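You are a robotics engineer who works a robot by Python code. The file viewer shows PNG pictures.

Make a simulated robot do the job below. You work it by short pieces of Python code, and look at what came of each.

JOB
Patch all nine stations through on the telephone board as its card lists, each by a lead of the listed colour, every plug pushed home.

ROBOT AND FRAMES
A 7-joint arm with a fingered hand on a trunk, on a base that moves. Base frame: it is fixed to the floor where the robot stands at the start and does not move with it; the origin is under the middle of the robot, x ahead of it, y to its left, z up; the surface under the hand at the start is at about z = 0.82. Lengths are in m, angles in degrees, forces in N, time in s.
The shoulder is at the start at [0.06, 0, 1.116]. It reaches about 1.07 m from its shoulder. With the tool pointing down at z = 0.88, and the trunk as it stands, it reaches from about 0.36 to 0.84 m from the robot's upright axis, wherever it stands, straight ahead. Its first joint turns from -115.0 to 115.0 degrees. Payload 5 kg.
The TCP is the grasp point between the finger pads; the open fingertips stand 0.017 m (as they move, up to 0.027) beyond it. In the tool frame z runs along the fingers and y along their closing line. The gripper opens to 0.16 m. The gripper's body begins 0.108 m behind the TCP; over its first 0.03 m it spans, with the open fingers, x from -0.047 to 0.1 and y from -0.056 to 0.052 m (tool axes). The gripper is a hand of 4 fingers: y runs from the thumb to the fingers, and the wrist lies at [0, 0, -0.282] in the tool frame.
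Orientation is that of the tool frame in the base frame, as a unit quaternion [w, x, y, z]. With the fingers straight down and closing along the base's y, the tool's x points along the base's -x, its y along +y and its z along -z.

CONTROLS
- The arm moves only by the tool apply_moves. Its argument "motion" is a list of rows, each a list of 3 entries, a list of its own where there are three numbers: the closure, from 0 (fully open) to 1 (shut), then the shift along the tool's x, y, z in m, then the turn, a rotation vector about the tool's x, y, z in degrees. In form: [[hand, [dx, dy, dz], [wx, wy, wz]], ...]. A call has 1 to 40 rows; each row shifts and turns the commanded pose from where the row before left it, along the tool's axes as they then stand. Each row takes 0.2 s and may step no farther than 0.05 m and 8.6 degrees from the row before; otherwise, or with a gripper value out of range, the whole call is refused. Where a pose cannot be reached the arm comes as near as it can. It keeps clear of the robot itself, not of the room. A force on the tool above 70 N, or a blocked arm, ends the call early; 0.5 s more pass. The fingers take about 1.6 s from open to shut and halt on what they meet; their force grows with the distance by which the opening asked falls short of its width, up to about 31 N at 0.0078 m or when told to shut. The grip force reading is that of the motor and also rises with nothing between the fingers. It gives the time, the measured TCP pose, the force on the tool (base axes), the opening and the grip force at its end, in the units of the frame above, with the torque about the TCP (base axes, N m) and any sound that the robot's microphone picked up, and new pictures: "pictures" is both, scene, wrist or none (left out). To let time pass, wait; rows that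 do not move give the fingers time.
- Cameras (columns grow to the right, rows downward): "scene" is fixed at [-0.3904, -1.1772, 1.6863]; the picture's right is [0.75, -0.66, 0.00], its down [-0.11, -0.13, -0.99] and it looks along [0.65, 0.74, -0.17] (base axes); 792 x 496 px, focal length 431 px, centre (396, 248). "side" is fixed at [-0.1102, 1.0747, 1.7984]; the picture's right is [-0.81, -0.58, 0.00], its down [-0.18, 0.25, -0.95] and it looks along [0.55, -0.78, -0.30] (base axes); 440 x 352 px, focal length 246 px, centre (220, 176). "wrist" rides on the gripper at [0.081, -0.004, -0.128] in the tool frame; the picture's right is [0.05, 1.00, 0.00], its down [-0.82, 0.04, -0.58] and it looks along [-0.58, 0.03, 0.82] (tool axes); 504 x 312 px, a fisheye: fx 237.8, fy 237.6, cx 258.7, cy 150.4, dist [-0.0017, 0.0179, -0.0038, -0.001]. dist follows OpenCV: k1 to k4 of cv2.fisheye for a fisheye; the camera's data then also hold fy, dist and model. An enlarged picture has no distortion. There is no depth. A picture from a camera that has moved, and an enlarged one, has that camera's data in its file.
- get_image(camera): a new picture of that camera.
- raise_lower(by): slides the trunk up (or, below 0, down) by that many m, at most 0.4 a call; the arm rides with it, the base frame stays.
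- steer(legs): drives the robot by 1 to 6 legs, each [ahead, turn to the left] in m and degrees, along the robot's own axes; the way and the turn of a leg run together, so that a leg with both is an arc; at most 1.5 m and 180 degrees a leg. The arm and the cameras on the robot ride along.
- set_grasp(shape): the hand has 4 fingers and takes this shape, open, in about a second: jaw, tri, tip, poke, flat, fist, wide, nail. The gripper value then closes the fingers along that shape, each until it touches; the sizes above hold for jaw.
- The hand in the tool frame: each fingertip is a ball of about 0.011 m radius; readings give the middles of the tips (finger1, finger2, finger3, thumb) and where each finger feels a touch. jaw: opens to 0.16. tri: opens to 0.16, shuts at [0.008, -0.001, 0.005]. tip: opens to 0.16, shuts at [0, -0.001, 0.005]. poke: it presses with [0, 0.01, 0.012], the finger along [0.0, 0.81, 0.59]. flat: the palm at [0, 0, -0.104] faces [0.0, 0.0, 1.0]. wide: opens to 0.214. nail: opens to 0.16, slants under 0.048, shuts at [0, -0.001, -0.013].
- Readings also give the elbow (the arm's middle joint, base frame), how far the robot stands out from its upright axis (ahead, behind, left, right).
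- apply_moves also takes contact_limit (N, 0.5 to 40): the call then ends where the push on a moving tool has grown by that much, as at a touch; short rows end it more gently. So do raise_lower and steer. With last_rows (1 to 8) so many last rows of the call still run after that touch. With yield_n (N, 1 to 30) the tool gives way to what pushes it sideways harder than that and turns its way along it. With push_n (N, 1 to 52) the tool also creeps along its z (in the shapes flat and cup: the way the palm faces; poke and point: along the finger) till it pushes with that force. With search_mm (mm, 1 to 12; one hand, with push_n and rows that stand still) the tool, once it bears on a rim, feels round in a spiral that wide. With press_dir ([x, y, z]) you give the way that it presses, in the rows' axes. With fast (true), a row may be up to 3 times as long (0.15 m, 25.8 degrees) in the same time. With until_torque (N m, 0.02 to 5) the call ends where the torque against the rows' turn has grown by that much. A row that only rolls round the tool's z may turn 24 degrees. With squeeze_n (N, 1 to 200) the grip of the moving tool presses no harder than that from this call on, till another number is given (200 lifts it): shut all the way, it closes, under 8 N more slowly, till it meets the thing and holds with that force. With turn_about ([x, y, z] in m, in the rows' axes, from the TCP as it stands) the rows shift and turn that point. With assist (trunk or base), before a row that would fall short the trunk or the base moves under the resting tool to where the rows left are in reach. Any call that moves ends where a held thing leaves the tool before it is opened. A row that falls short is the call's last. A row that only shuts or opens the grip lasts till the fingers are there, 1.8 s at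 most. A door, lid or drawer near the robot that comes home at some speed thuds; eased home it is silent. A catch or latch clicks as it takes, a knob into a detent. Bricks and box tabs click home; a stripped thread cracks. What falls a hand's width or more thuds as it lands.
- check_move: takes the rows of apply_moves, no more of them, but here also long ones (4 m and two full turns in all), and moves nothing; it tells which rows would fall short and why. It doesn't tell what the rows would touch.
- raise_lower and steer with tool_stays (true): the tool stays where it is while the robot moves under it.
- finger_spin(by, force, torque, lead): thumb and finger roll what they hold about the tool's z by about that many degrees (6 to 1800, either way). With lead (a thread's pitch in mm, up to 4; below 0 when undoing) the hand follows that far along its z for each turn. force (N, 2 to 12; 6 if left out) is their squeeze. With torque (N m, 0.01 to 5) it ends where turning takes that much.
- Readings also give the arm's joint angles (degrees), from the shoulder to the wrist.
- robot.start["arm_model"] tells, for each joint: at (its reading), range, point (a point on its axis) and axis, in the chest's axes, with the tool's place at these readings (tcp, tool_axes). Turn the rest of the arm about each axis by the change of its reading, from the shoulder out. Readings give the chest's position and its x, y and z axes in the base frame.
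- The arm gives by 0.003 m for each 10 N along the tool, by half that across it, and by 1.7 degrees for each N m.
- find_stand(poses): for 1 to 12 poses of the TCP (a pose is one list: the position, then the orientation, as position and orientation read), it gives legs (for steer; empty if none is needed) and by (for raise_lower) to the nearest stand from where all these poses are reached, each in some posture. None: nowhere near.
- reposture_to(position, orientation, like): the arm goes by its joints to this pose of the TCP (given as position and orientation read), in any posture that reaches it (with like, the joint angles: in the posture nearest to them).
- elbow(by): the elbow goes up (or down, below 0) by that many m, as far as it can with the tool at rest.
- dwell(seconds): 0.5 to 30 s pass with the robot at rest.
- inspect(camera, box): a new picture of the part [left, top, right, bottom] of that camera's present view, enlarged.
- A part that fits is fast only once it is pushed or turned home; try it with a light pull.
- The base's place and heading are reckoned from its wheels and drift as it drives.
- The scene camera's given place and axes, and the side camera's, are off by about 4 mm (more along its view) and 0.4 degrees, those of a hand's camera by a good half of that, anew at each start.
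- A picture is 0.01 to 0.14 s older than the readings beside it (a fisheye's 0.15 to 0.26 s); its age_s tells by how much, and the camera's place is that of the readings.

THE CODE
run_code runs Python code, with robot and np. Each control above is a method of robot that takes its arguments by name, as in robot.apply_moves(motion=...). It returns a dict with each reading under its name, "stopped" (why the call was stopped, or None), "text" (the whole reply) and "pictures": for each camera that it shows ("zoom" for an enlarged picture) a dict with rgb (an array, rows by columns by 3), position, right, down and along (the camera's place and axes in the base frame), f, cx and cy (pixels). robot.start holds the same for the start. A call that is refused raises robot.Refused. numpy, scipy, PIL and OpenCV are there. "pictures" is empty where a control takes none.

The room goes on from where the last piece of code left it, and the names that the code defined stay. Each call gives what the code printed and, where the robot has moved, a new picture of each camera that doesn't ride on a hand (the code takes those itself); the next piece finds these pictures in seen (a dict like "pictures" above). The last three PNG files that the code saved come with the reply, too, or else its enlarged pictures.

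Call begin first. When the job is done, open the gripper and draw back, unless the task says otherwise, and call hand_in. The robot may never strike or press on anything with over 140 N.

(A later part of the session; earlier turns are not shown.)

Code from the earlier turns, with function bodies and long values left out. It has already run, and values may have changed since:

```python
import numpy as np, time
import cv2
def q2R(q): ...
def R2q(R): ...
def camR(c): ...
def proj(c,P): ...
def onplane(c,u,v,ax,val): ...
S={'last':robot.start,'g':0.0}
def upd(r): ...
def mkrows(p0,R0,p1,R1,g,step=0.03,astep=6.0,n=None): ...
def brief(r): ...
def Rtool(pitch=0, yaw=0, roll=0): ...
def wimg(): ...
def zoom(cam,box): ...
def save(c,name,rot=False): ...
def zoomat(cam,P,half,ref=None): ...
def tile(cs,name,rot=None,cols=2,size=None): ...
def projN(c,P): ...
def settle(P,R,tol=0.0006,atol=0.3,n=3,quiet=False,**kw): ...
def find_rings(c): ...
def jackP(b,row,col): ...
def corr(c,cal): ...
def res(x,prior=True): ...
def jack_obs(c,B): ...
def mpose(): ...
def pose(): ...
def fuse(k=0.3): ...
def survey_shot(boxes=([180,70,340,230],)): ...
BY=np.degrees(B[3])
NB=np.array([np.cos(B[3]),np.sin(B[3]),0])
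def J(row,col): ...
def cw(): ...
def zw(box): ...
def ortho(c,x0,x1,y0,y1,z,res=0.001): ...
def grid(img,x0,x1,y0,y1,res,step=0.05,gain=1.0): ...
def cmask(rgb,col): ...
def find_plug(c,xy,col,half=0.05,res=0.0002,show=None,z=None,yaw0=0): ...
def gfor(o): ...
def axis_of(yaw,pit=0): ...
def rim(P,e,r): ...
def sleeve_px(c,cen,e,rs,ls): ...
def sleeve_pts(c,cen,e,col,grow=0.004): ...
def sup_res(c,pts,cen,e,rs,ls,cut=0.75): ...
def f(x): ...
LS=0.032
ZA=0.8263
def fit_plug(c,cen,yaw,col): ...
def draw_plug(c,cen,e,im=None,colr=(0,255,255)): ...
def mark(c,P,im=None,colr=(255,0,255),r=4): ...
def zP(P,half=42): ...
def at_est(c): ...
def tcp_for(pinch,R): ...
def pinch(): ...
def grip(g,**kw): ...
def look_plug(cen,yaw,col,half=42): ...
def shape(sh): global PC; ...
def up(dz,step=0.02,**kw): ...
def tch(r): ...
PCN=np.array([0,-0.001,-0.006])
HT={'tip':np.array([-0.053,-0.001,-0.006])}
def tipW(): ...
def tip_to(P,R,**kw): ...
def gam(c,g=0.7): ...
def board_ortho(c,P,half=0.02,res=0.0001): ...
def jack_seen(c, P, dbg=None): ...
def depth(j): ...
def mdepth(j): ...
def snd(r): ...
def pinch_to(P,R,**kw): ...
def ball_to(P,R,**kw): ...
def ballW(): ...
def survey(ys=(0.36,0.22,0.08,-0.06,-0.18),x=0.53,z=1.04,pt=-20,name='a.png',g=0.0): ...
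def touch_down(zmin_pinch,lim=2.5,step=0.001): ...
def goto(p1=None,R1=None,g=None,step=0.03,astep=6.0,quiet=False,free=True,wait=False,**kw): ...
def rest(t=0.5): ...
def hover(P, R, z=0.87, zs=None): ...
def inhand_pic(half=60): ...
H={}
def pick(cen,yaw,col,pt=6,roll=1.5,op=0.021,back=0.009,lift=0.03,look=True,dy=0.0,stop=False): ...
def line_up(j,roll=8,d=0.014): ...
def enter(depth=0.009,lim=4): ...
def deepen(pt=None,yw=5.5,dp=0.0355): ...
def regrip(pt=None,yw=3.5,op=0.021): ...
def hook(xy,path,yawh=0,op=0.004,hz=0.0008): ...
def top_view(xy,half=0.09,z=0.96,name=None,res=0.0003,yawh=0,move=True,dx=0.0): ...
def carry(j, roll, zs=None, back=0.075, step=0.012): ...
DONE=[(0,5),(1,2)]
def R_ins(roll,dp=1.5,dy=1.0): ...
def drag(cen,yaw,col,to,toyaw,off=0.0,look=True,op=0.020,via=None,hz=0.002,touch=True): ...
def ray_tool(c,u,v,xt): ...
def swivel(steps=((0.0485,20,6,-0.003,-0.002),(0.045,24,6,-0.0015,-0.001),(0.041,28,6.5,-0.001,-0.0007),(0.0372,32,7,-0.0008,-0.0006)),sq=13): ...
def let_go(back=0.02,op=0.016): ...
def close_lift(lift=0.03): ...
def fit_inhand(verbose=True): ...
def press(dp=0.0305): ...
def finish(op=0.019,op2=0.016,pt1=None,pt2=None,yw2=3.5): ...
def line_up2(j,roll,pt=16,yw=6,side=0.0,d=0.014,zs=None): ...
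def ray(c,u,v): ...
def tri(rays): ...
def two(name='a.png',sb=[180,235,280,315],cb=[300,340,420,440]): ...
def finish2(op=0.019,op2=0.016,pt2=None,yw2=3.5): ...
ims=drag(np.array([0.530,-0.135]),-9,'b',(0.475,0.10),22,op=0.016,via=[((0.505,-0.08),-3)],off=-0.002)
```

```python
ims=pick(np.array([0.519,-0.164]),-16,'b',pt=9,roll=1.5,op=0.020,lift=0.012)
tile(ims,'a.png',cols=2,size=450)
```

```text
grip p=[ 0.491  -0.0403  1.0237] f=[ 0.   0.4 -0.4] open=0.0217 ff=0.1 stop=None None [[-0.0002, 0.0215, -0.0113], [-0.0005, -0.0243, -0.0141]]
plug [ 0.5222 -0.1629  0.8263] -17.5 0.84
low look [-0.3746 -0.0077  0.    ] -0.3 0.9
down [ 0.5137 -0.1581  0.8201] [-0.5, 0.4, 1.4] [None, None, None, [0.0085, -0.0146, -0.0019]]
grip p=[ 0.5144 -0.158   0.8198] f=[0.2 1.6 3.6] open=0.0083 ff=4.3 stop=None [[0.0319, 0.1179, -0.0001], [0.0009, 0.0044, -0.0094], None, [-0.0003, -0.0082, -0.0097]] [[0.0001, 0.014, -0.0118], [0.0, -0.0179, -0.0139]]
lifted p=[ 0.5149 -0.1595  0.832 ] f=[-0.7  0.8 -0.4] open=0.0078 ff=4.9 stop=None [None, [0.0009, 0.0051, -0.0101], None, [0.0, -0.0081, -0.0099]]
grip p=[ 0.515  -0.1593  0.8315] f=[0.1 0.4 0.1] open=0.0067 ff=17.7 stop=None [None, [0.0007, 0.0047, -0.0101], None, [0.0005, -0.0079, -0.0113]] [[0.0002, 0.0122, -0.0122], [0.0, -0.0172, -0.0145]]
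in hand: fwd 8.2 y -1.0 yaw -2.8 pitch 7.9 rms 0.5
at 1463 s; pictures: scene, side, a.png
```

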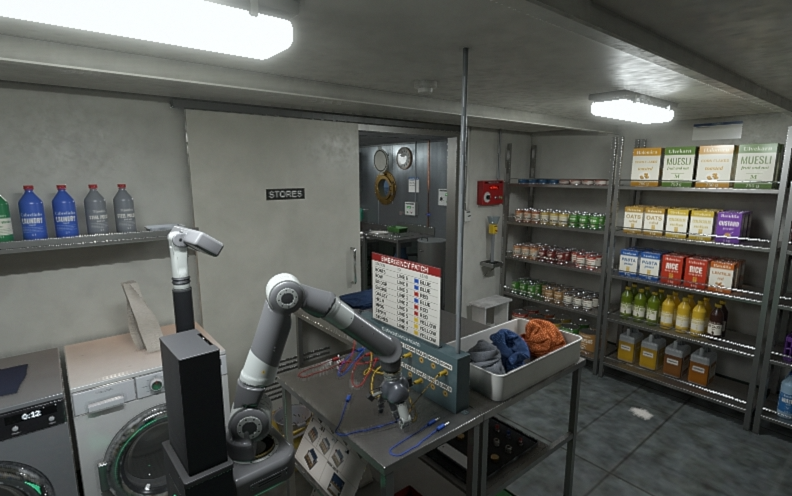

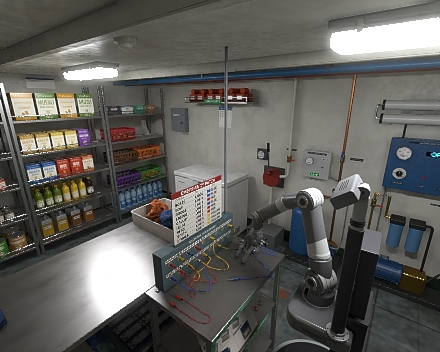

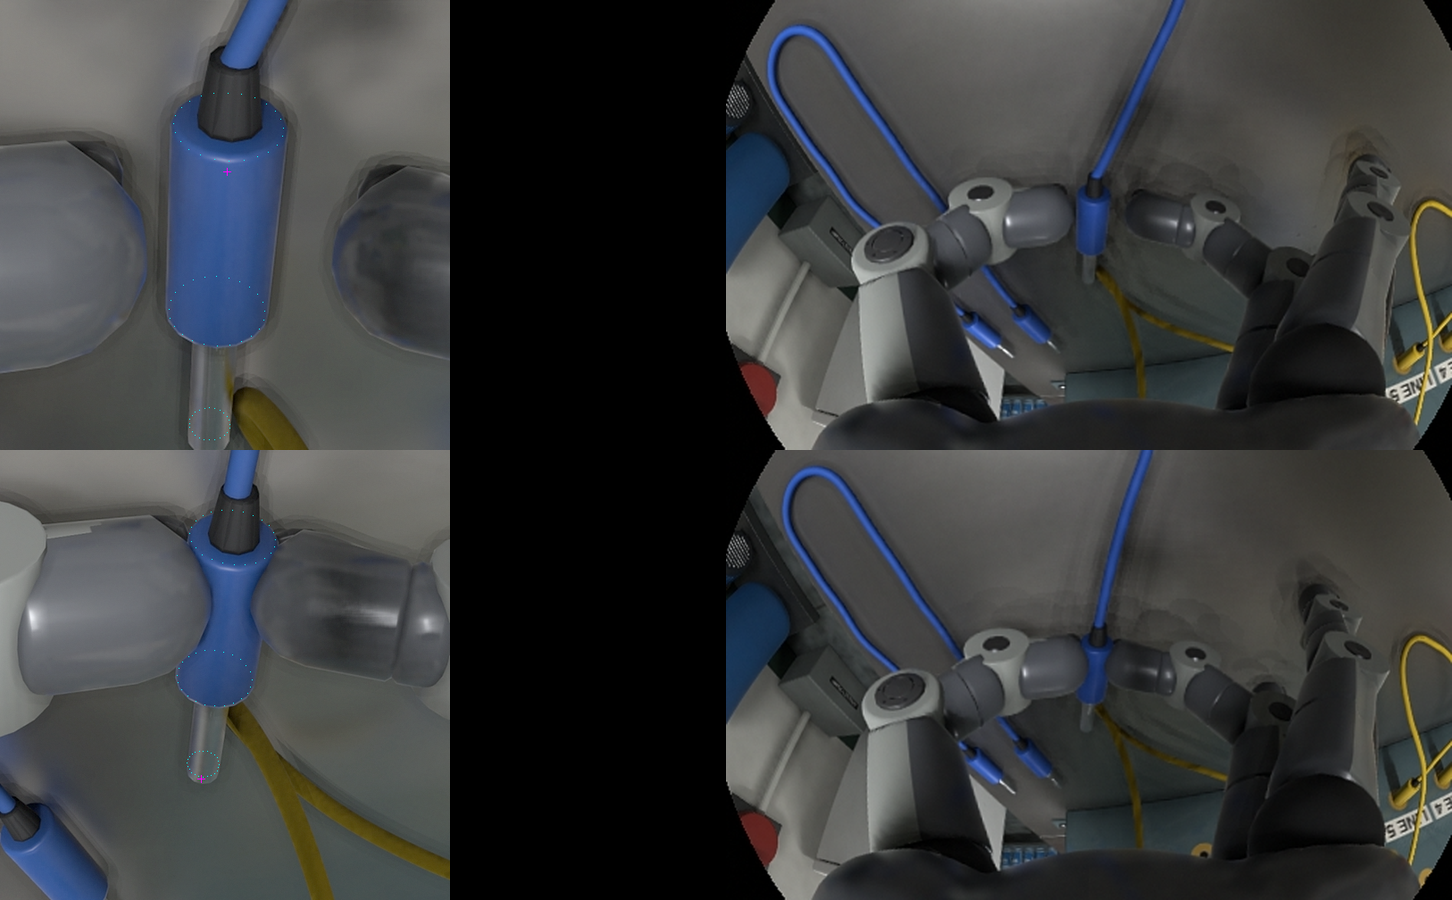

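```python
r=pinch_to(pinch()+[-0.025,0.003,0.02],pose()[1],step=0.006,contact_limit=5,quiet=True)
r=pinch_to([0.49,-0.14,0.895],pose()[1],step=0.008,contact_limit=5,quiet=True)
r=pinch_to([0.53,-0.02,0.895],Rtool(H['pit']+4,BY+3,6),step=0.008,contact_limit=5)
ims=line_up2((0,6),roll=6,pt=H['pit']+4,yw=3.5,side=-0.015)
tile(ims,'a.png',cols=3,size=400)
```

```text
p=[ 0.5318 -0.0182  0.8884] f=[0.  0.3 0. ] open=0.0061 ff=18.3 stop=None
in hand: fwd 16.5 y -0.4 yaw -3.2 pitch 20.8 rms 4.3
jack seen [-0.0245 -0.6714  0.5669] 11.11 82 p=[0.6557 0.0159 0.8705] f=[ 0.2 -0.8  1.7] open=0.0060 ff=18.3 stop=None [13.2, 22.0, 14.5, 99.0, -13.6, 55.8, -106.8]
at 1482 s; pictures: scene, side, a.png
```

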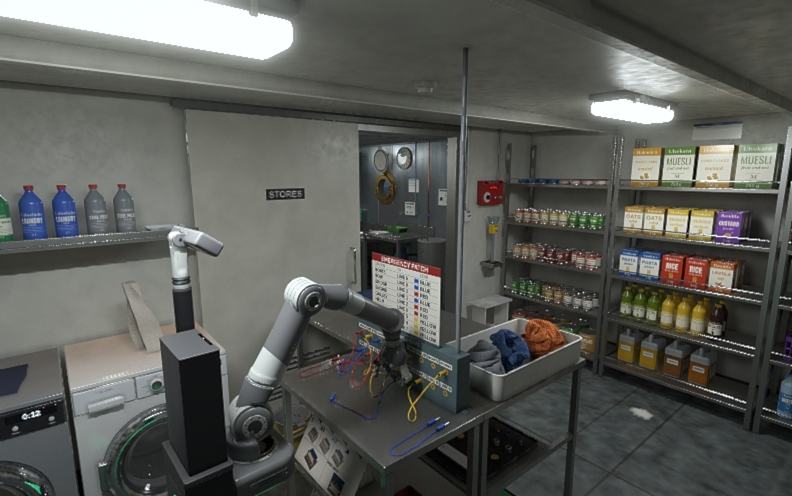

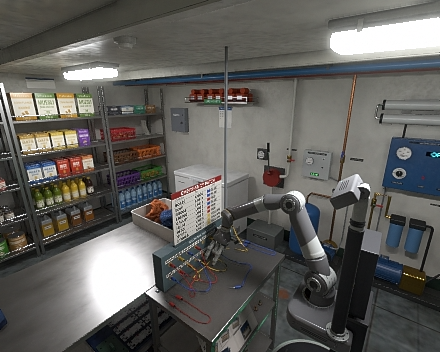

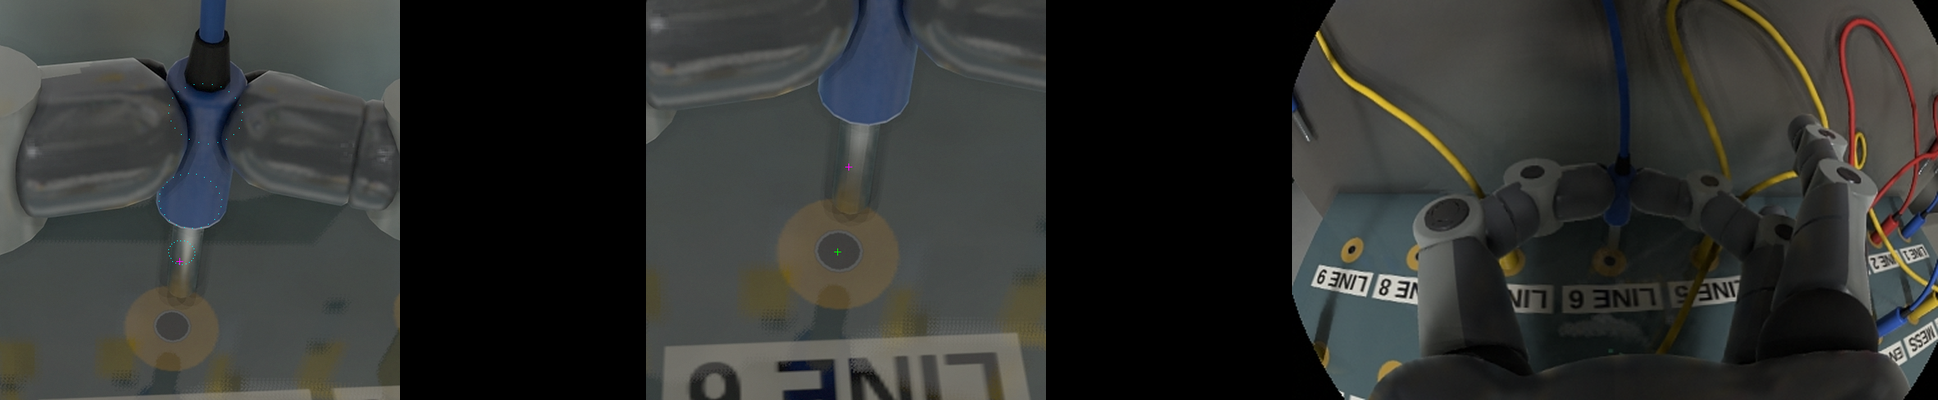

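```python
def set_inhand(fwd,y,yaw,pit):
    e=np.array([-np.cos(np.radians(yaw))*np.cos(np.radians(pit)),np.sin(np.radians(yaw))*np.cos(np.radians(pit)),np.sin(np.radians(pit))])
    H['cen']=np.array([0,y,PCN[2]])+e*fwd; H['e']=e; HT['tip']=H['cen']+e*(LS/2+0.030); H['fwd']=fwd; H['pit']=pit; H['yaw']=yaw
def show_inhand(half=45):
    p,R=pose(); b=at_est(zP(p+R@(H['cen']+H['e']*0.016),half)); im=draw_plug(gam(b),p+R@H['cen'],R@H['e']); mark(b,tipW(),im); return im,b
set_inhand(0.0082,-0.001,-2.8,7.9)
im,b=show_inhand(50)
print(b['rgb'][60:130:6,262])
tile([im],'a.png',cols=1,size=900)
```

```text
[[ 8  8  7]
 [ 8  8  7]
 [ 9 10  8]
 [ 6  6  6]
 [ 4  5  4]
 [ 0  2  7]
 [ 3 14 37]
 [11 23 50]
 [19 31 58]
 [20 31 56]
 [32 40 59]
 [30 38 57]]
at 1482 s; pictures: a.png
```

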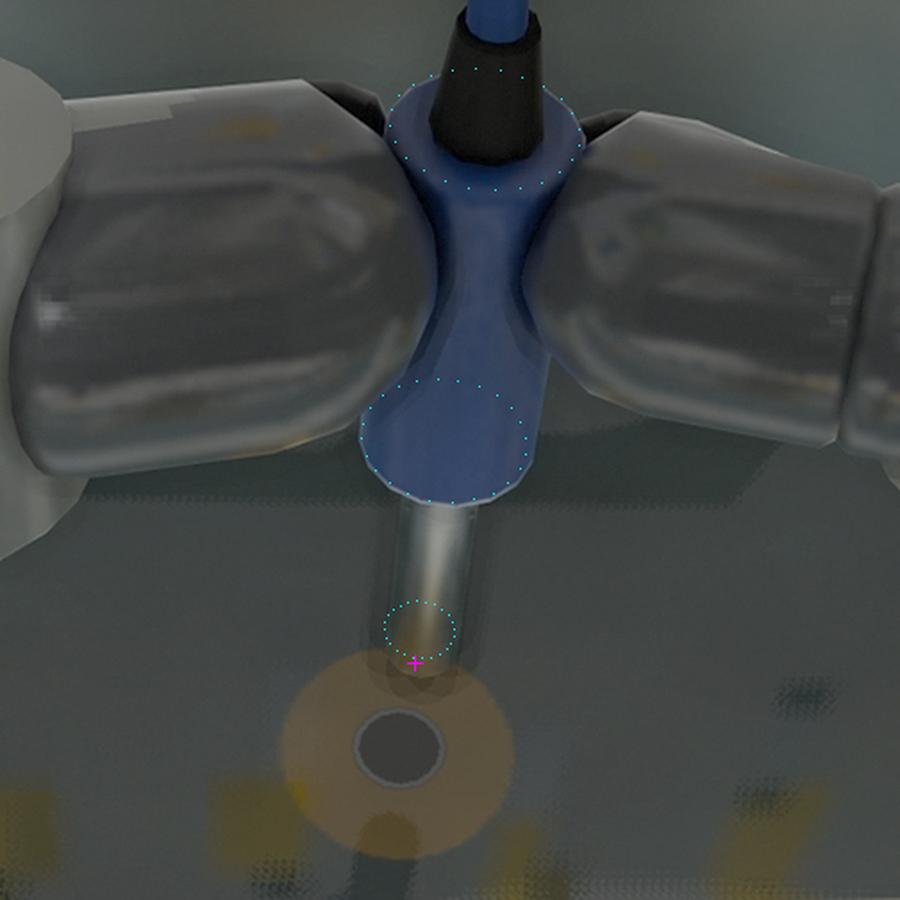

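```python
def cmask(rgb,col):
    im=cv2.GaussianBlur(rgb.astype(np.float32),(0,0),0.8); r,g,b=im[...,0],im[...,1],im[...,2]; s=r+g+b+15
    if col=='y': return ((np.minimum(r,g*1.25)-b)/s>0.2)&(g>0.55*r)
    if col=='r': return ((r-np.maximum(g,b))/s>0.2)
    if col=='b': return ((b-r)/s>0.135)&(b>g*1.22)
H['prior']=[0.0082,-0.001,-2.4,7.9]
im0=fit_inhand()
if H['rms']>1.5 or abs(H['pit']-7.9)>2: set_inhand(0.0082,-0.001,-2.1,7.9); print('restored')
tip_to(H['T']-NB*0.012,pose()[1],step=0.004,quiet=True,wait=True)
im1,b=show_inhand(40); mark(b,H['T'],im1,(0,255,0))
st,im=enter(0.009); print(tch(S['last']))
ims=[im0,im1,im]
if not st:
    st,a=deepen(pt=17,dp=max(0.0348,0.027+H['fwd'])); ims+=[a,cw()]
tile(ims,'a.png',cols=3,size=400)
```

```text
in hand: fwd 8.6 y -1.0 yaw -2.6 pitch 8.3 rms 1.2
enter: stop False f [0.9, -1.1, -0.4] m [0.01, 0.0, 0.01] depth 9.2
[None, [0.0007, 0.005, -0.0099], None, [-0.0002, -0.0076, -0.0104]]
deepen: stop False f [-4.7, 0.3, -1.9] m [-0.03, 0.1, -0.05] dp 37.6 [None, [-0.0002, 0.0055, -0.0091], None, [-0.0033, -0.0083, -0.0071]]
at 1490 s; pictures: scene, side, a.png
```

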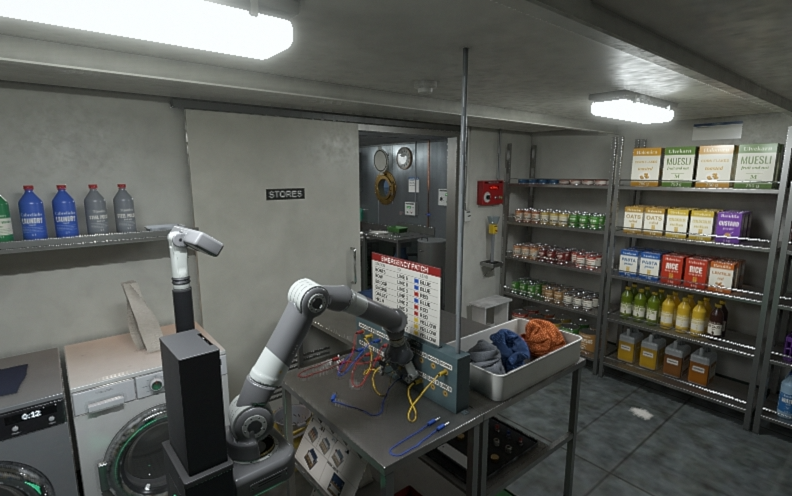

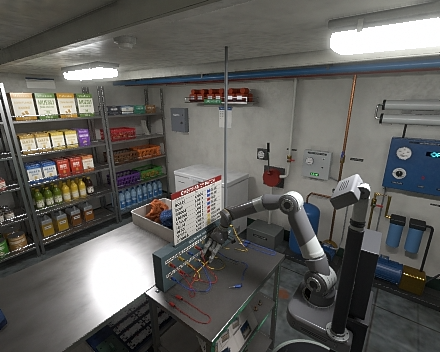

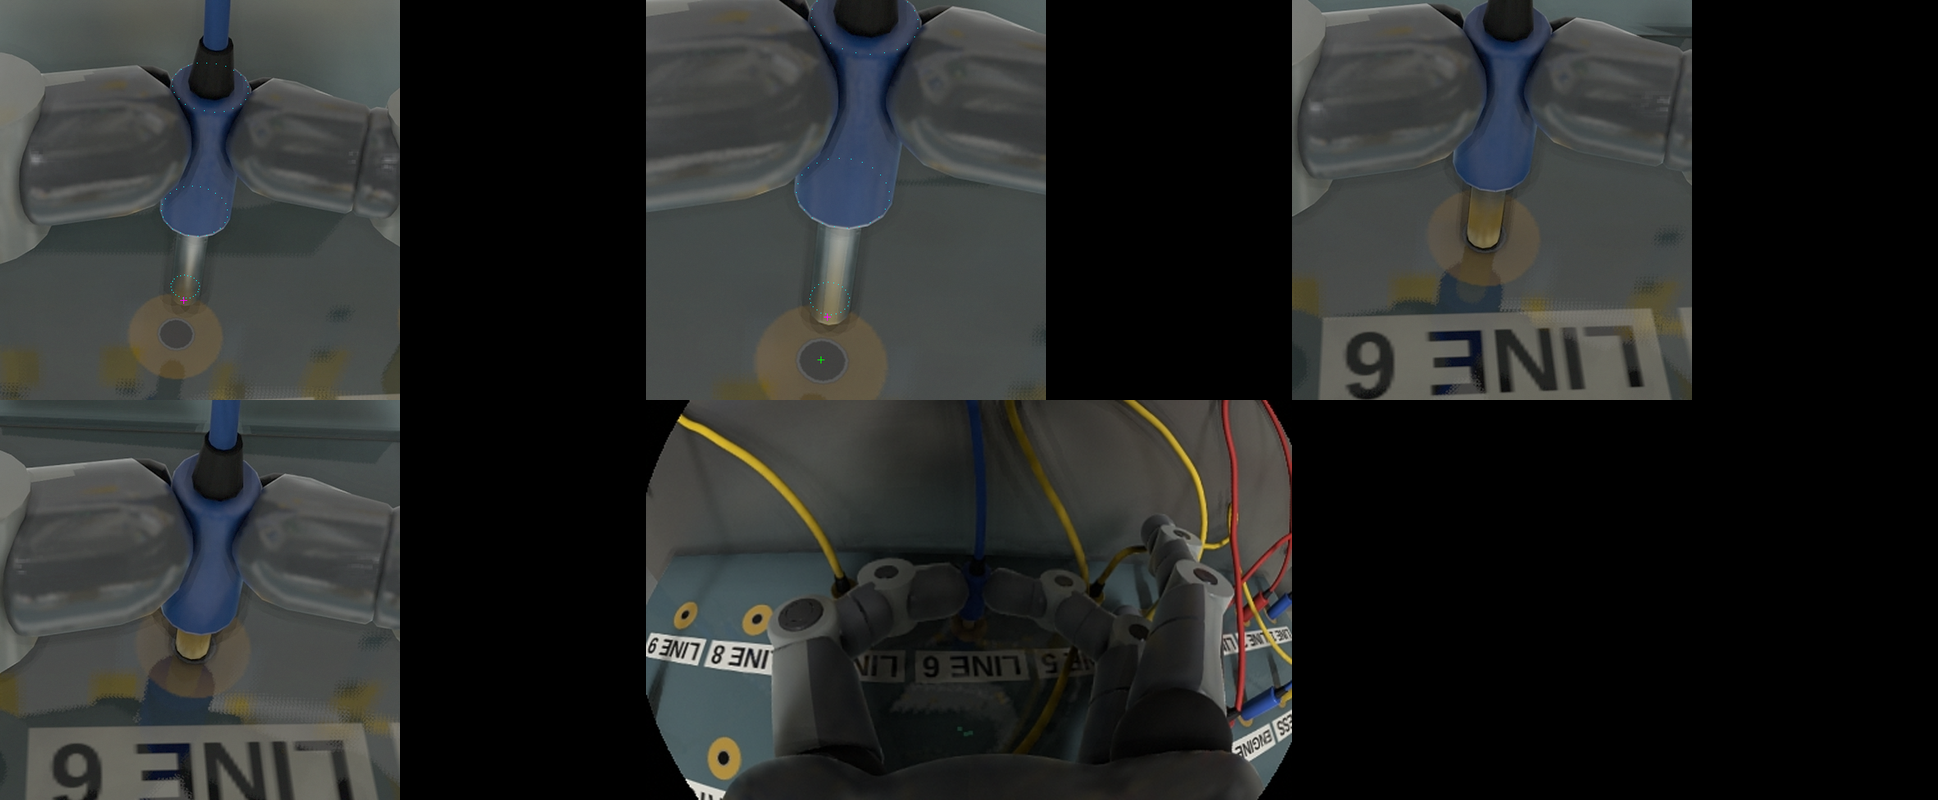

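```python
ims=finish2(op=0.016,op2=0.014,pt2=20,yw2=4.5)
tile(ims,'a.png',cols=3,size=400); print(DONE)
```

```text
grip p=[0.6856 0.0133 0.8744] f=[0.1 0.1 0.9] open=0.0172 ff=0.0 stop=None None [[-0.0006, 0.0198, -0.0123], [-0.0003, -0.0212, -0.0143]]
  jack again [ 0.0243  0.666  -0.2033]
grip p=[0.6722 0.0159 0.868 ] f=[-0.5 -1.   0.6] open=0.0016 ff=15.2 stop=None [None, [-0.0004, 0.0013, -0.0117], None, [-0.0052, -0.007, -0.0113]] [[0.0, 0.0089, -0.0117], [-0.0001, -0.0142, -0.0142]]
   SOUND ['heard: snap']
press: stop False f [-20.2, -2.5, 0.2] m [0.02, -0.27, -0.24] ball dp 38.2 0.0012 [None, [-0.0013, 0.0017, -0.0124], None, [-0.0061, -0.0075, -0.0121]] [(1501.0, ['heard: snap'])]
grip p=[0.686  0.0148 0.8681] f=[-0.3 -0.1  1.5] open=0.0151 ff=0.0 stop=None None [[0.0002, 0.0183, -0.0118], [-0.0001, -0.021, -0.0145]]
clear p=[0.6535 0.0151 0.899 ] f=[-0.2  0.5  0.2] open=0.0153 ff=0.2 stop=None
[(0, 5), (1, 2), (0, 4), (1, 6), (0, 7), (1, 9), (0, 2), (1, 4), (0, 3), (1, 1), (0, 1), (1, 3), (0, 6)]
at 1507 s; pictures: scene, side, a.png
```

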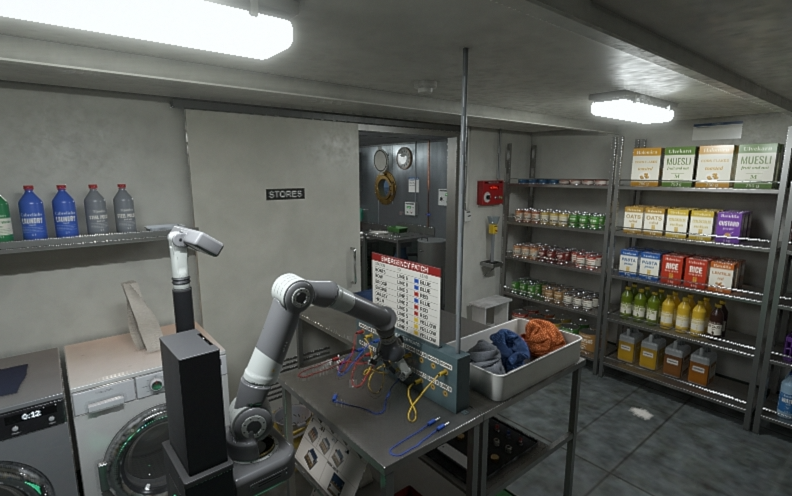

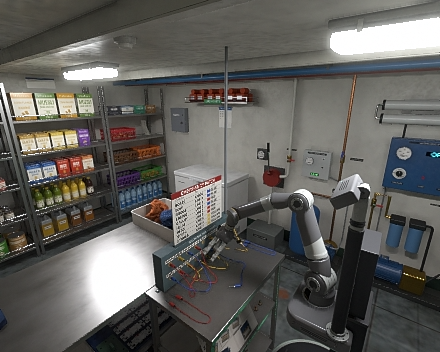

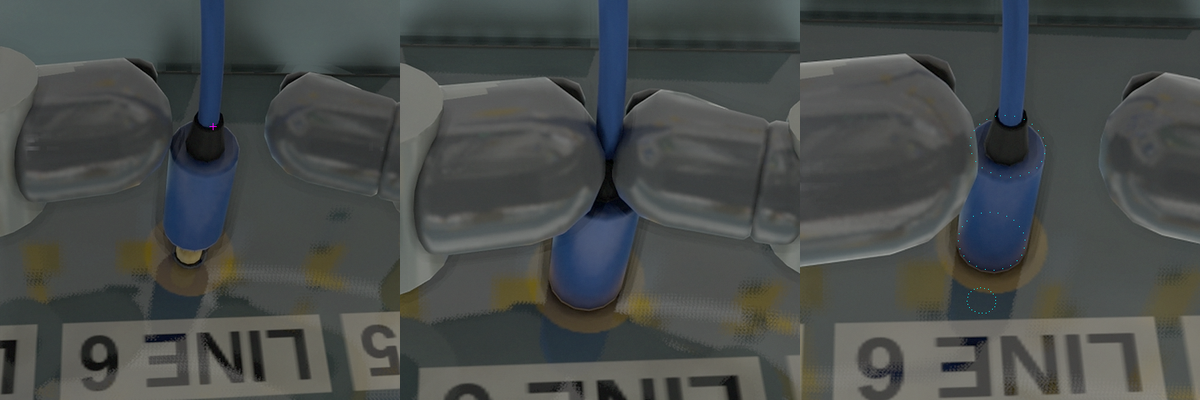

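```python
r=goto(pose()[0]+[-0.08,0.0,0.025],step=0.008,contact_limit=4)
r=goto(pose()[0]+[-0.04,0.0,0.06],step=0.012,contact_limit=4)
sv=survey(ys=(0.2,0.06,-0.07,-0.19),name='a.png')
```

```text
p=[0.5753 0.0125 0.923 ] f=[ 0.  -0.4  0. ] open=0.0153 ff=0.1 stop=None
p=[0.5334 0.0125 0.9818] f=[0.  0.  0.4] open=0.0153 ff=0.0 stop=None
at 1524 s; pictures: scene, side, a.png
```

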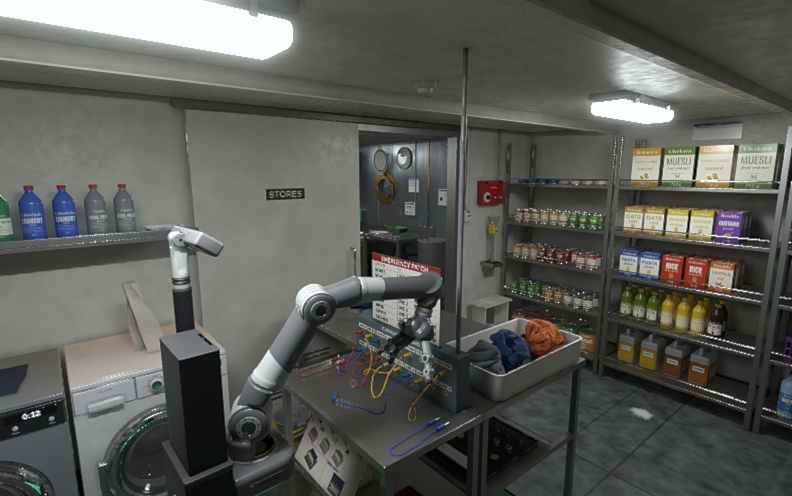

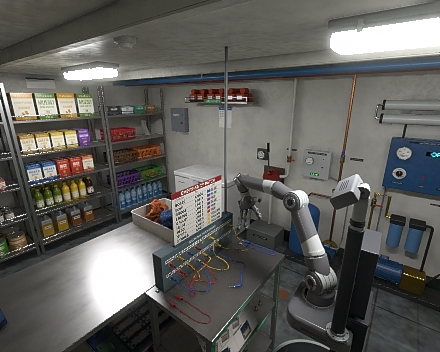

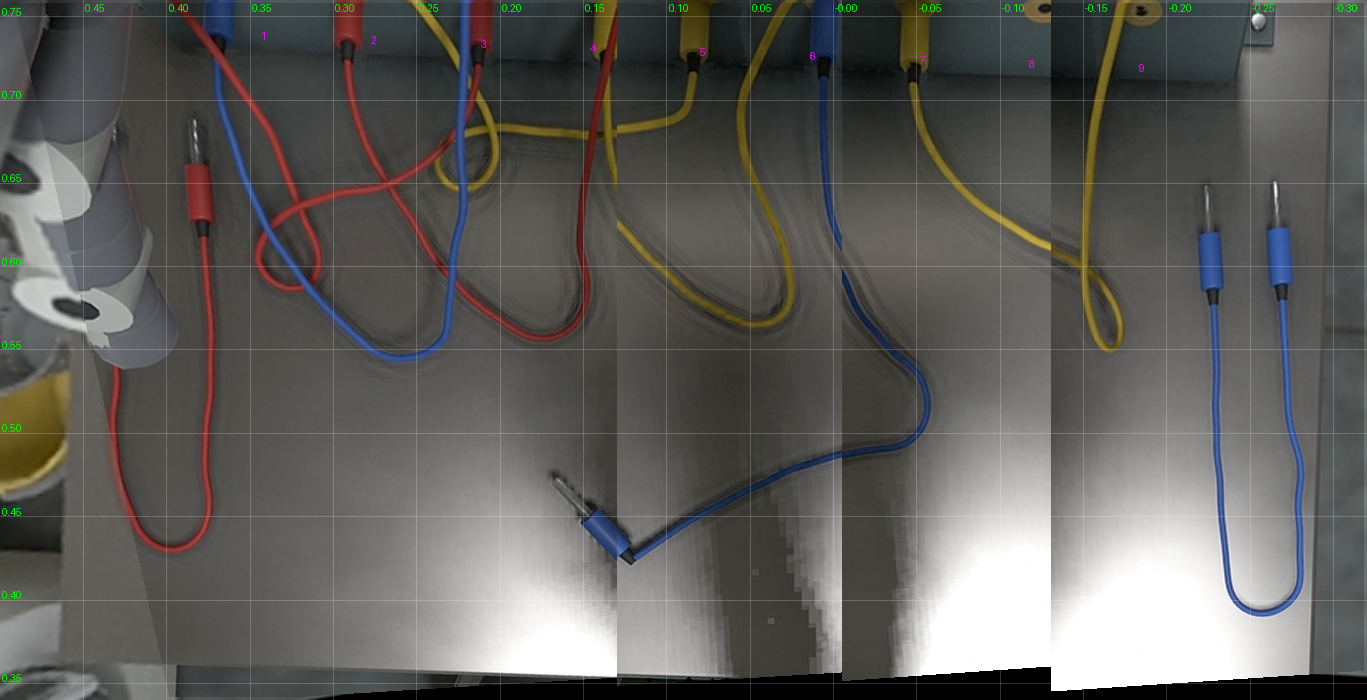

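```python
ims=hook((0.43,-0.255),[(0.375,-0.25),(0.335,-0.215),(0.335,-0.135)])
grip(gfor(0.09))
im,c=top_view((0.48,-0.17),half=0.14,z=1.0,name='a.png',res=0.0004)
```

```text
grip p=[ 0.5272 -0.1899  1.0391] f=[0.6 0.7 0.1] open=0.0054 ff=0.1 stop=None None [[-0.0001, 0.0119, 0.0061], [0.0, -0.0155, 0.0032]]
down [ 0.4272 -0.2547  0.8394] [None, None, None, [-0.0045, -0.0175, 0.0194]]
p=[ 0.3753 -0.2488  0.841 ] f=[ 1.4 -1.   2.4] open=0.0052 ff=0.0 stop=None
p=[ 0.3365 -0.2133  0.8405] f=[0.7 0.3 0.5] open=0.0066 ff=0.2 stop=None
p=[ 0.335  -0.1334  0.841 ] f=[-1.3  0.1  1.7] open=0.0045 ff=0.1 stop=None
grip p=[ 0.3374 -0.1403  0.8785] f=[0.2 0.3 0. ] open=0.0892 ff=0.1 stop=None None [[0.0005, 0.055, 0.006], [-0.0008, -0.0568, 0.0036]]
at 1553 s; pictures: scene, side, a.png
```

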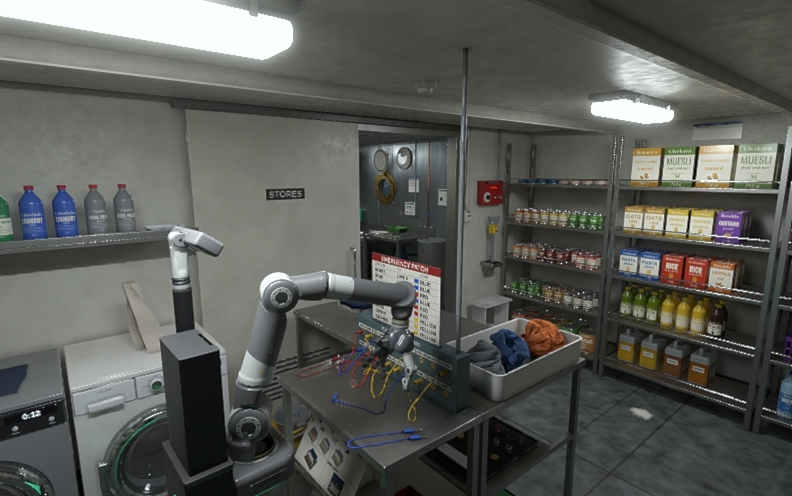

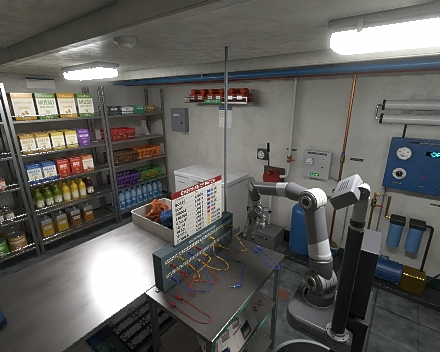

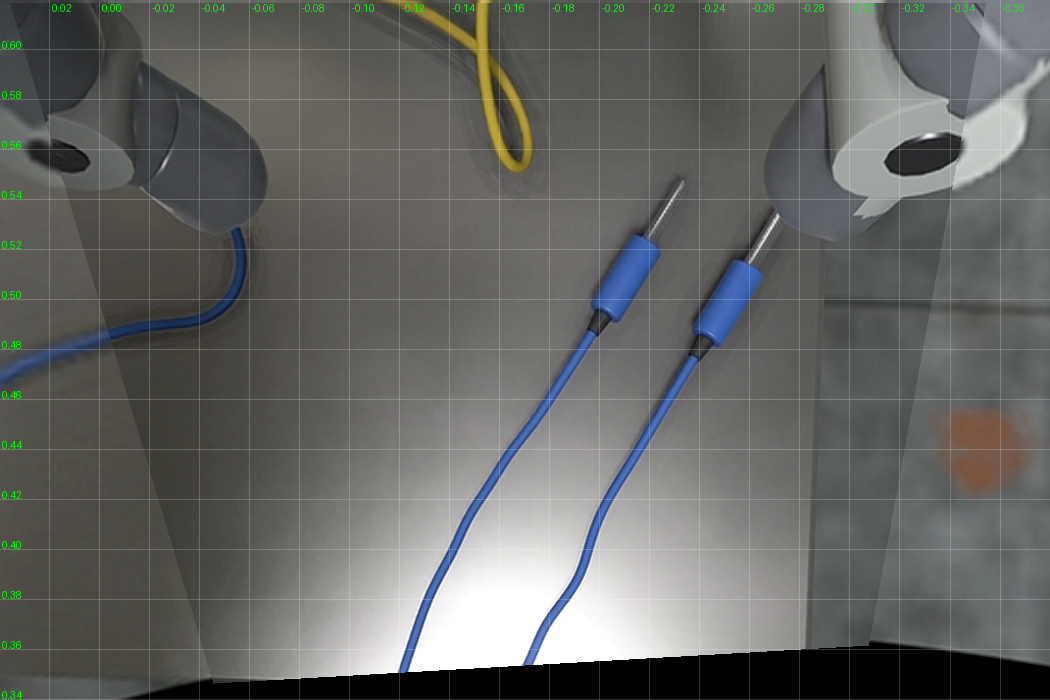

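```python
shape('tip'); grip(gfor(0.016),squeeze_n=3)
hover([0.506,-0.21],Rtool(0,-24,0),0.862)
cen,yaw,im,c=look_plug(np.array([0.508,-0.211,ZA]),-30,'b')
ims=drag(cen,-24,'b',(0.478,-0.118),5,op=0.016,via=[((0.485,-0.18),-12)],off=-0.002,look=False)
grip(gfor(0.09))
im2,c=top_view((0.48,-0.13),half=0.14,z=1.0,name='a.png',res=0.0004)
tile([im]+ims,'b.png',cols=2,size=400)
```

```text
grip p=[ 0.4795 -0.1709  1.0058] f=[ 0.6 -0.6  0. ] open=0.0202 ff=3.1 stop=None None [[-0.0002, 0.0171, 0.0052], [0.0003, -0.0225, 0.003]]
plug [ 0.51   -0.211   0.8263] -31.7 0.92
down [ 0.5079 -0.2112  0.8391] [None, None, None, [-0.0033, -0.024, 0.0191]]
grip p=[ 0.5077 -0.2107  0.8402] f=[0.  0.7 0.2] open=0.0063 ff=2.7 stop=None [None, [0.0014, 0.0064, 0.0101], None, [-0.0013, -0.0071, 0.0106]] [[0.0001, 0.0136, 0.0058], [-0.0003, -0.0158, 0.0042]]
dragged p=[ 0.4744 -0.1193  0.84  ] f=[-0.1 -1.5  3. ] open=0.0053 ff=2.8 stop=None
grip p=[ 0.4743 -0.1199  0.8402] f=[ 0.5 -0.2  0.5] open=0.0160 ff=0.1 stop=None None [[0.0006, 0.0185, 0.0062], [-0.0002, -0.0213, 0.0042]]
grip p=[ 0.4756 -0.1197  0.8693] f=[-0.1  0.3  0.7] open=0.0901 ff=0.0 stop=None None [[-0.0002, 0.0549, 0.0075], [0.0007, -0.0584, 0.0042]]
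at 1577 s; pictures: scene, side, a.png, b.png
```

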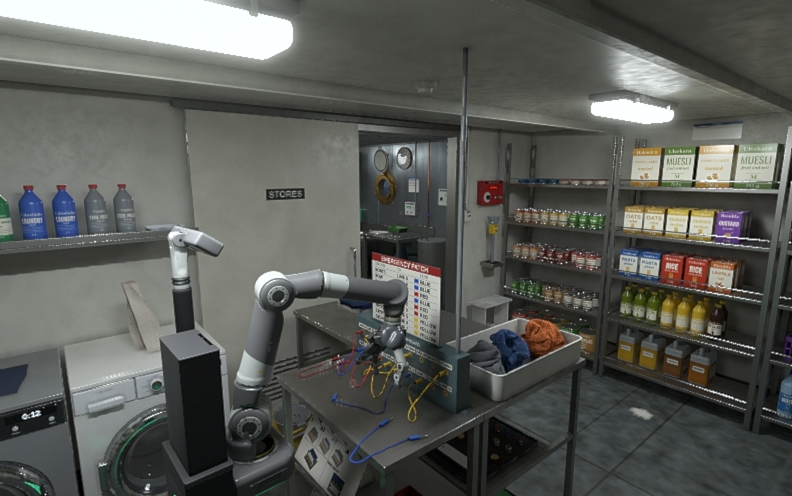

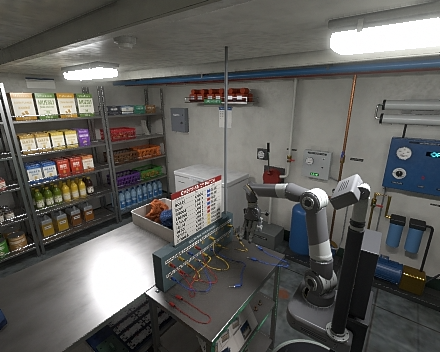

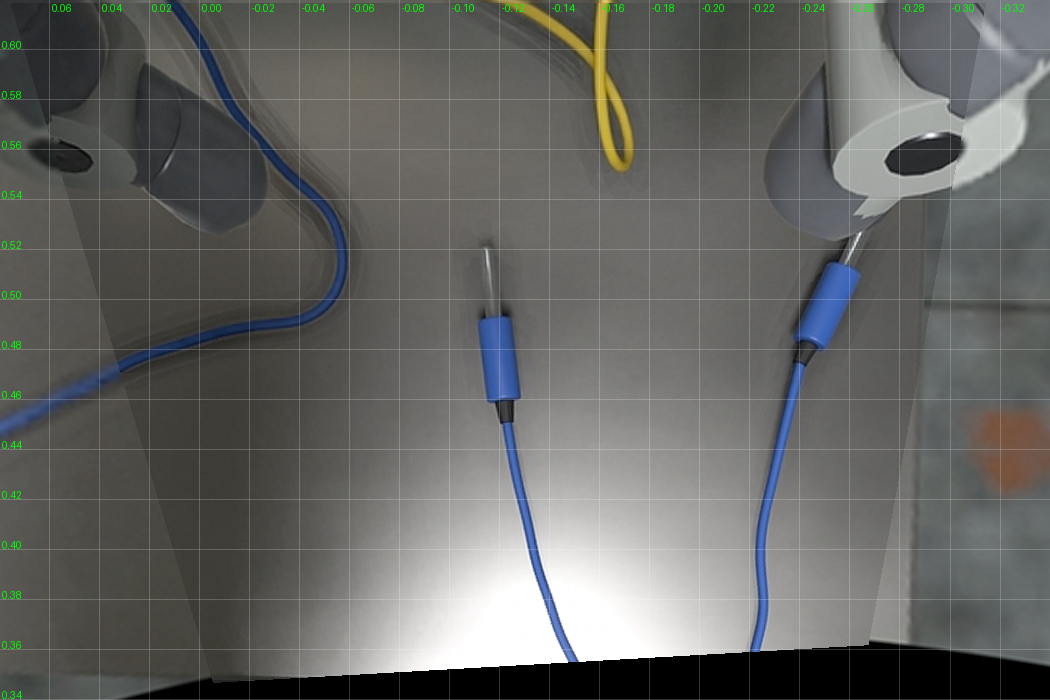

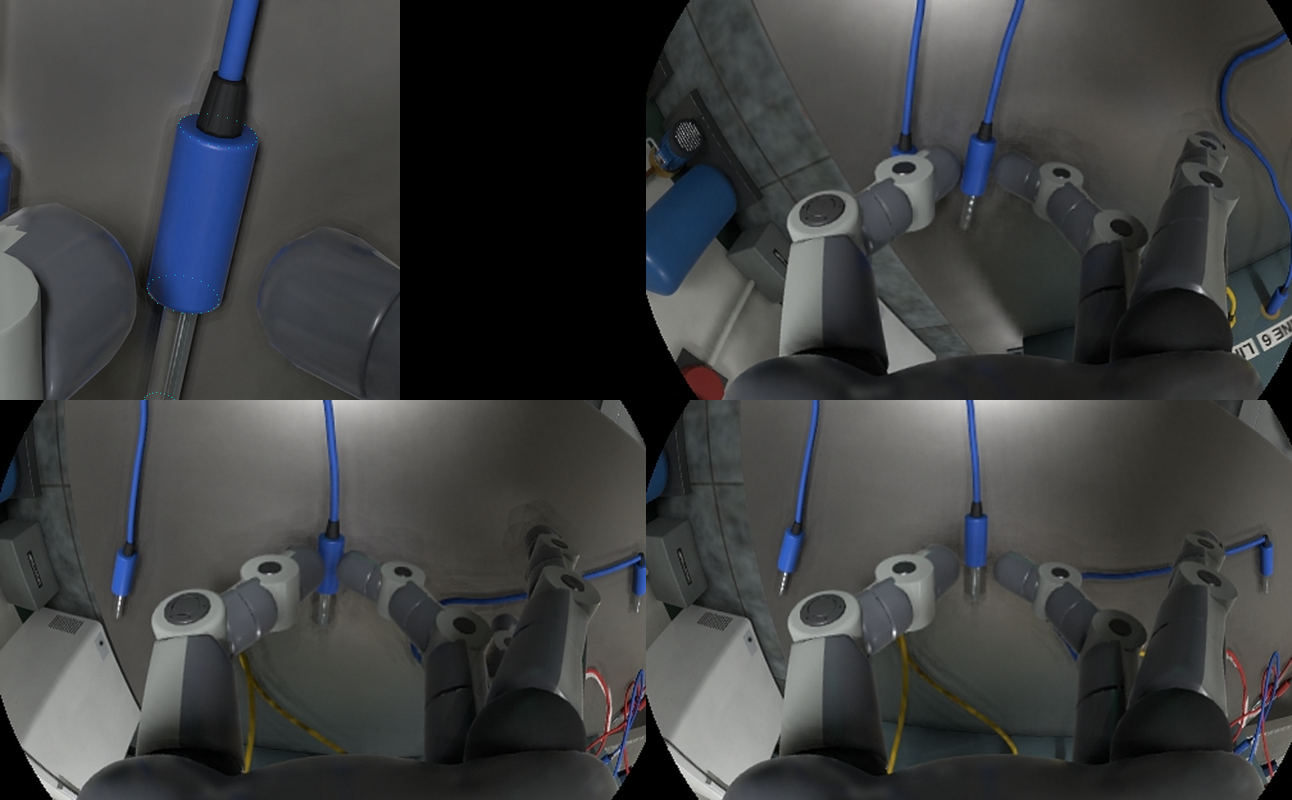

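```python
ims=drag(np.array([0.476,-0.120]),5,'b',(0.448,-0.072),28,op=0.017,off=-0.002)
grip(gfor(0.09))
im2,c=top_view((0.48,-0.15),half=0.14,z=1.0,name='a.png',res=0.0004)
```

```text
grip p=[ 0.4801 -0.1315  1.0059] f=[-0.4  0.1 -0.5] open=0.0174 ff=0.1 stop=None None [[0.0001, 0.0167, 0.0056], [-0.0001, -0.0218, 0.0043]]
plug [ 0.4762 -0.1207  0.8263] 7.4 0.54
down [ 0.4729 -0.1216  0.8402] None
grip p=[ 0.4738 -0.1219  0.8411] f=[-0.4  0.2  0.7] open=0.0036 ff=3.2 stop=None [None, [0.0002, 0.0054, 0.0109], None, [-0.0003, -0.0075, 0.0108]] [[0.0001, 0.0125, 0.007], [0.0, -0.016, 0.005]]
dragged p=[ 0.4451 -0.0739  0.843 ] f=[ 1.6 -0.7  2.1] open=0.0059 ff=2.7 stop=None
grip p=[ 0.4456 -0.0738  0.841 ] f=[0.4 0.7 0.6] open=0.0189 ff=0.0 stop=None None [[0.0004, 0.018, 0.0059], [0.0004, -0.0226, 0.0043]]
grip p=[ 0.4462 -0.0731  0.8708] f=[ 1.2 -0.2 -0.8] open=0.0903 ff=0.1 stop=None None [[-0.0001, 0.0565, 0.0057], [0.0002, -0.0585, 0.004]]
at 1597 s; pictures: scene, side, a.png
```

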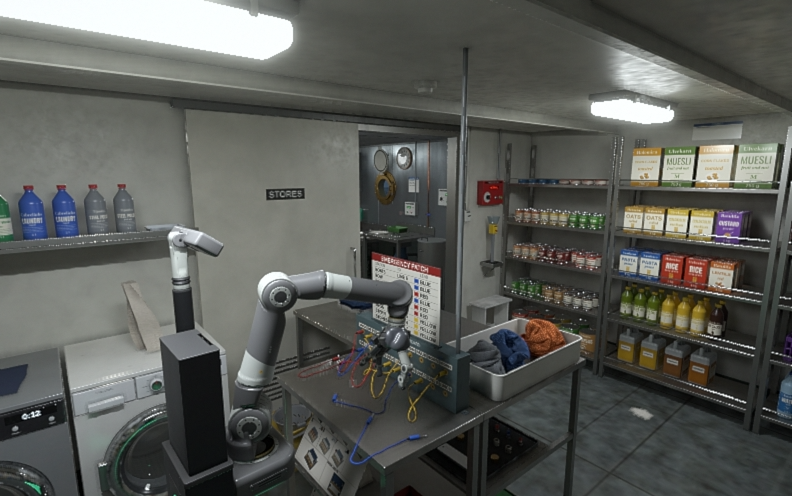

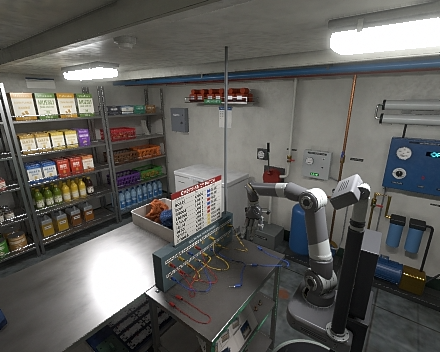

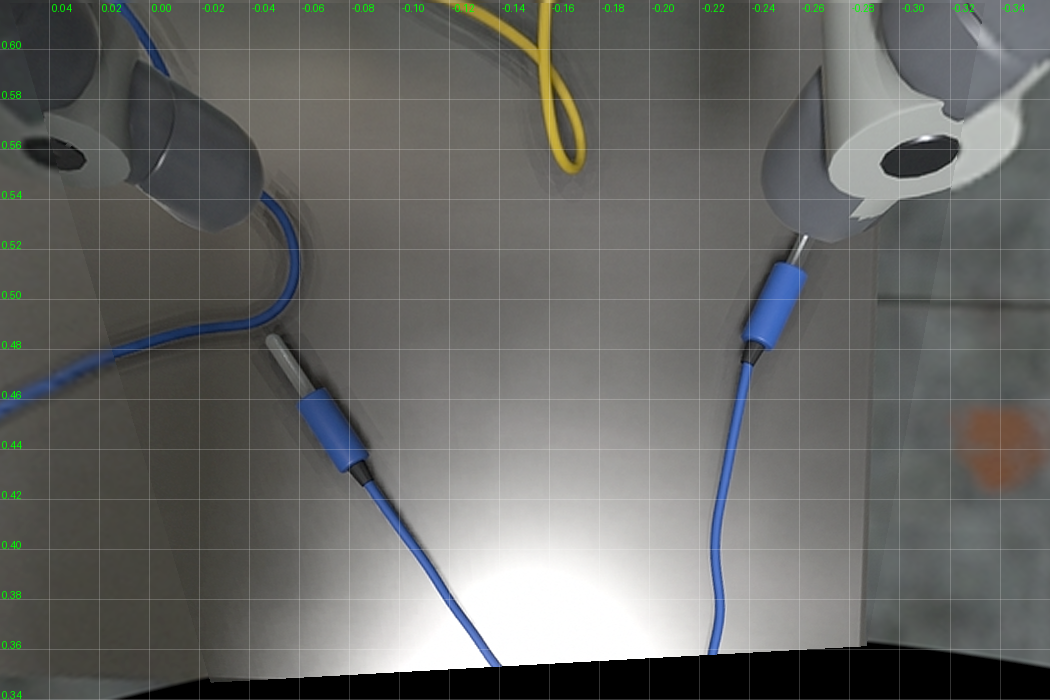

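```python
ims=pick(np.array([0.497,-0.250]),-25,'b',pt=10,roll=2,op=0.020,lift=0.015)
tile(ims,'a.png',cols=2,size=450)
```

```text
grip p=[ 0.4822 -0.15    1.0066] f=[ 0.7 -0.8 -0.1] open=0.0216 ff=0.1 stop=None None [[0.0002, 0.0213, -0.0117], [0.0001, -0.0248, -0.0141]]
plug [ 0.4978 -0.248   0.8263] -24.8 0.74
low look [2.717  0.2527 0.    ] -0.5 1.5
down [ 0.4929 -0.2464  0.8193] [0.2, 0.2, 1.1] [None, None, None, [0.0074, -0.0145, -0.0016]]
grip p=[ 0.4934 -0.2442  0.8197] f=[1.2 1.4 3.8] open=0.0083 ff=4.6 stop=None [[0.0325, 0.117, 0.0002], [0.0002, 0.0047, -0.0099], None, [0.0002, -0.0081, -0.0099]] [[0.0004, 0.0135, -0.012], [0.001, -0.0178, -0.0141]]
lifted p=[ 0.494  -0.2448  0.8319] f=[0.2 0.8 0.1] open=0.0083 ff=4.6 stop=None [[0.0314, 0.1022, 0.0109], [0.0, 0.0045, -0.0094], None, [0.0015, -0.0086, -0.01]]
grip p=[ 0.494  -0.2445  0.8319] f=[0.  0.7 1.3] open=0.0063 ff=13.0 stop=None [[0.0319, 0.1, 0.0106], [0.0003, 0.0053, -0.0088], None, [0.0007, -0.0082, -0.0098]] [[0.0001, 0.0119, -0.0121], [0.0006, -0.0172, -0.0144]]
in hand: fwd 7.7 y -1.2 yaw -0.1 pitch 9.4 rms 0.6
at 1615 s; pictures: scene, side, a.png
```

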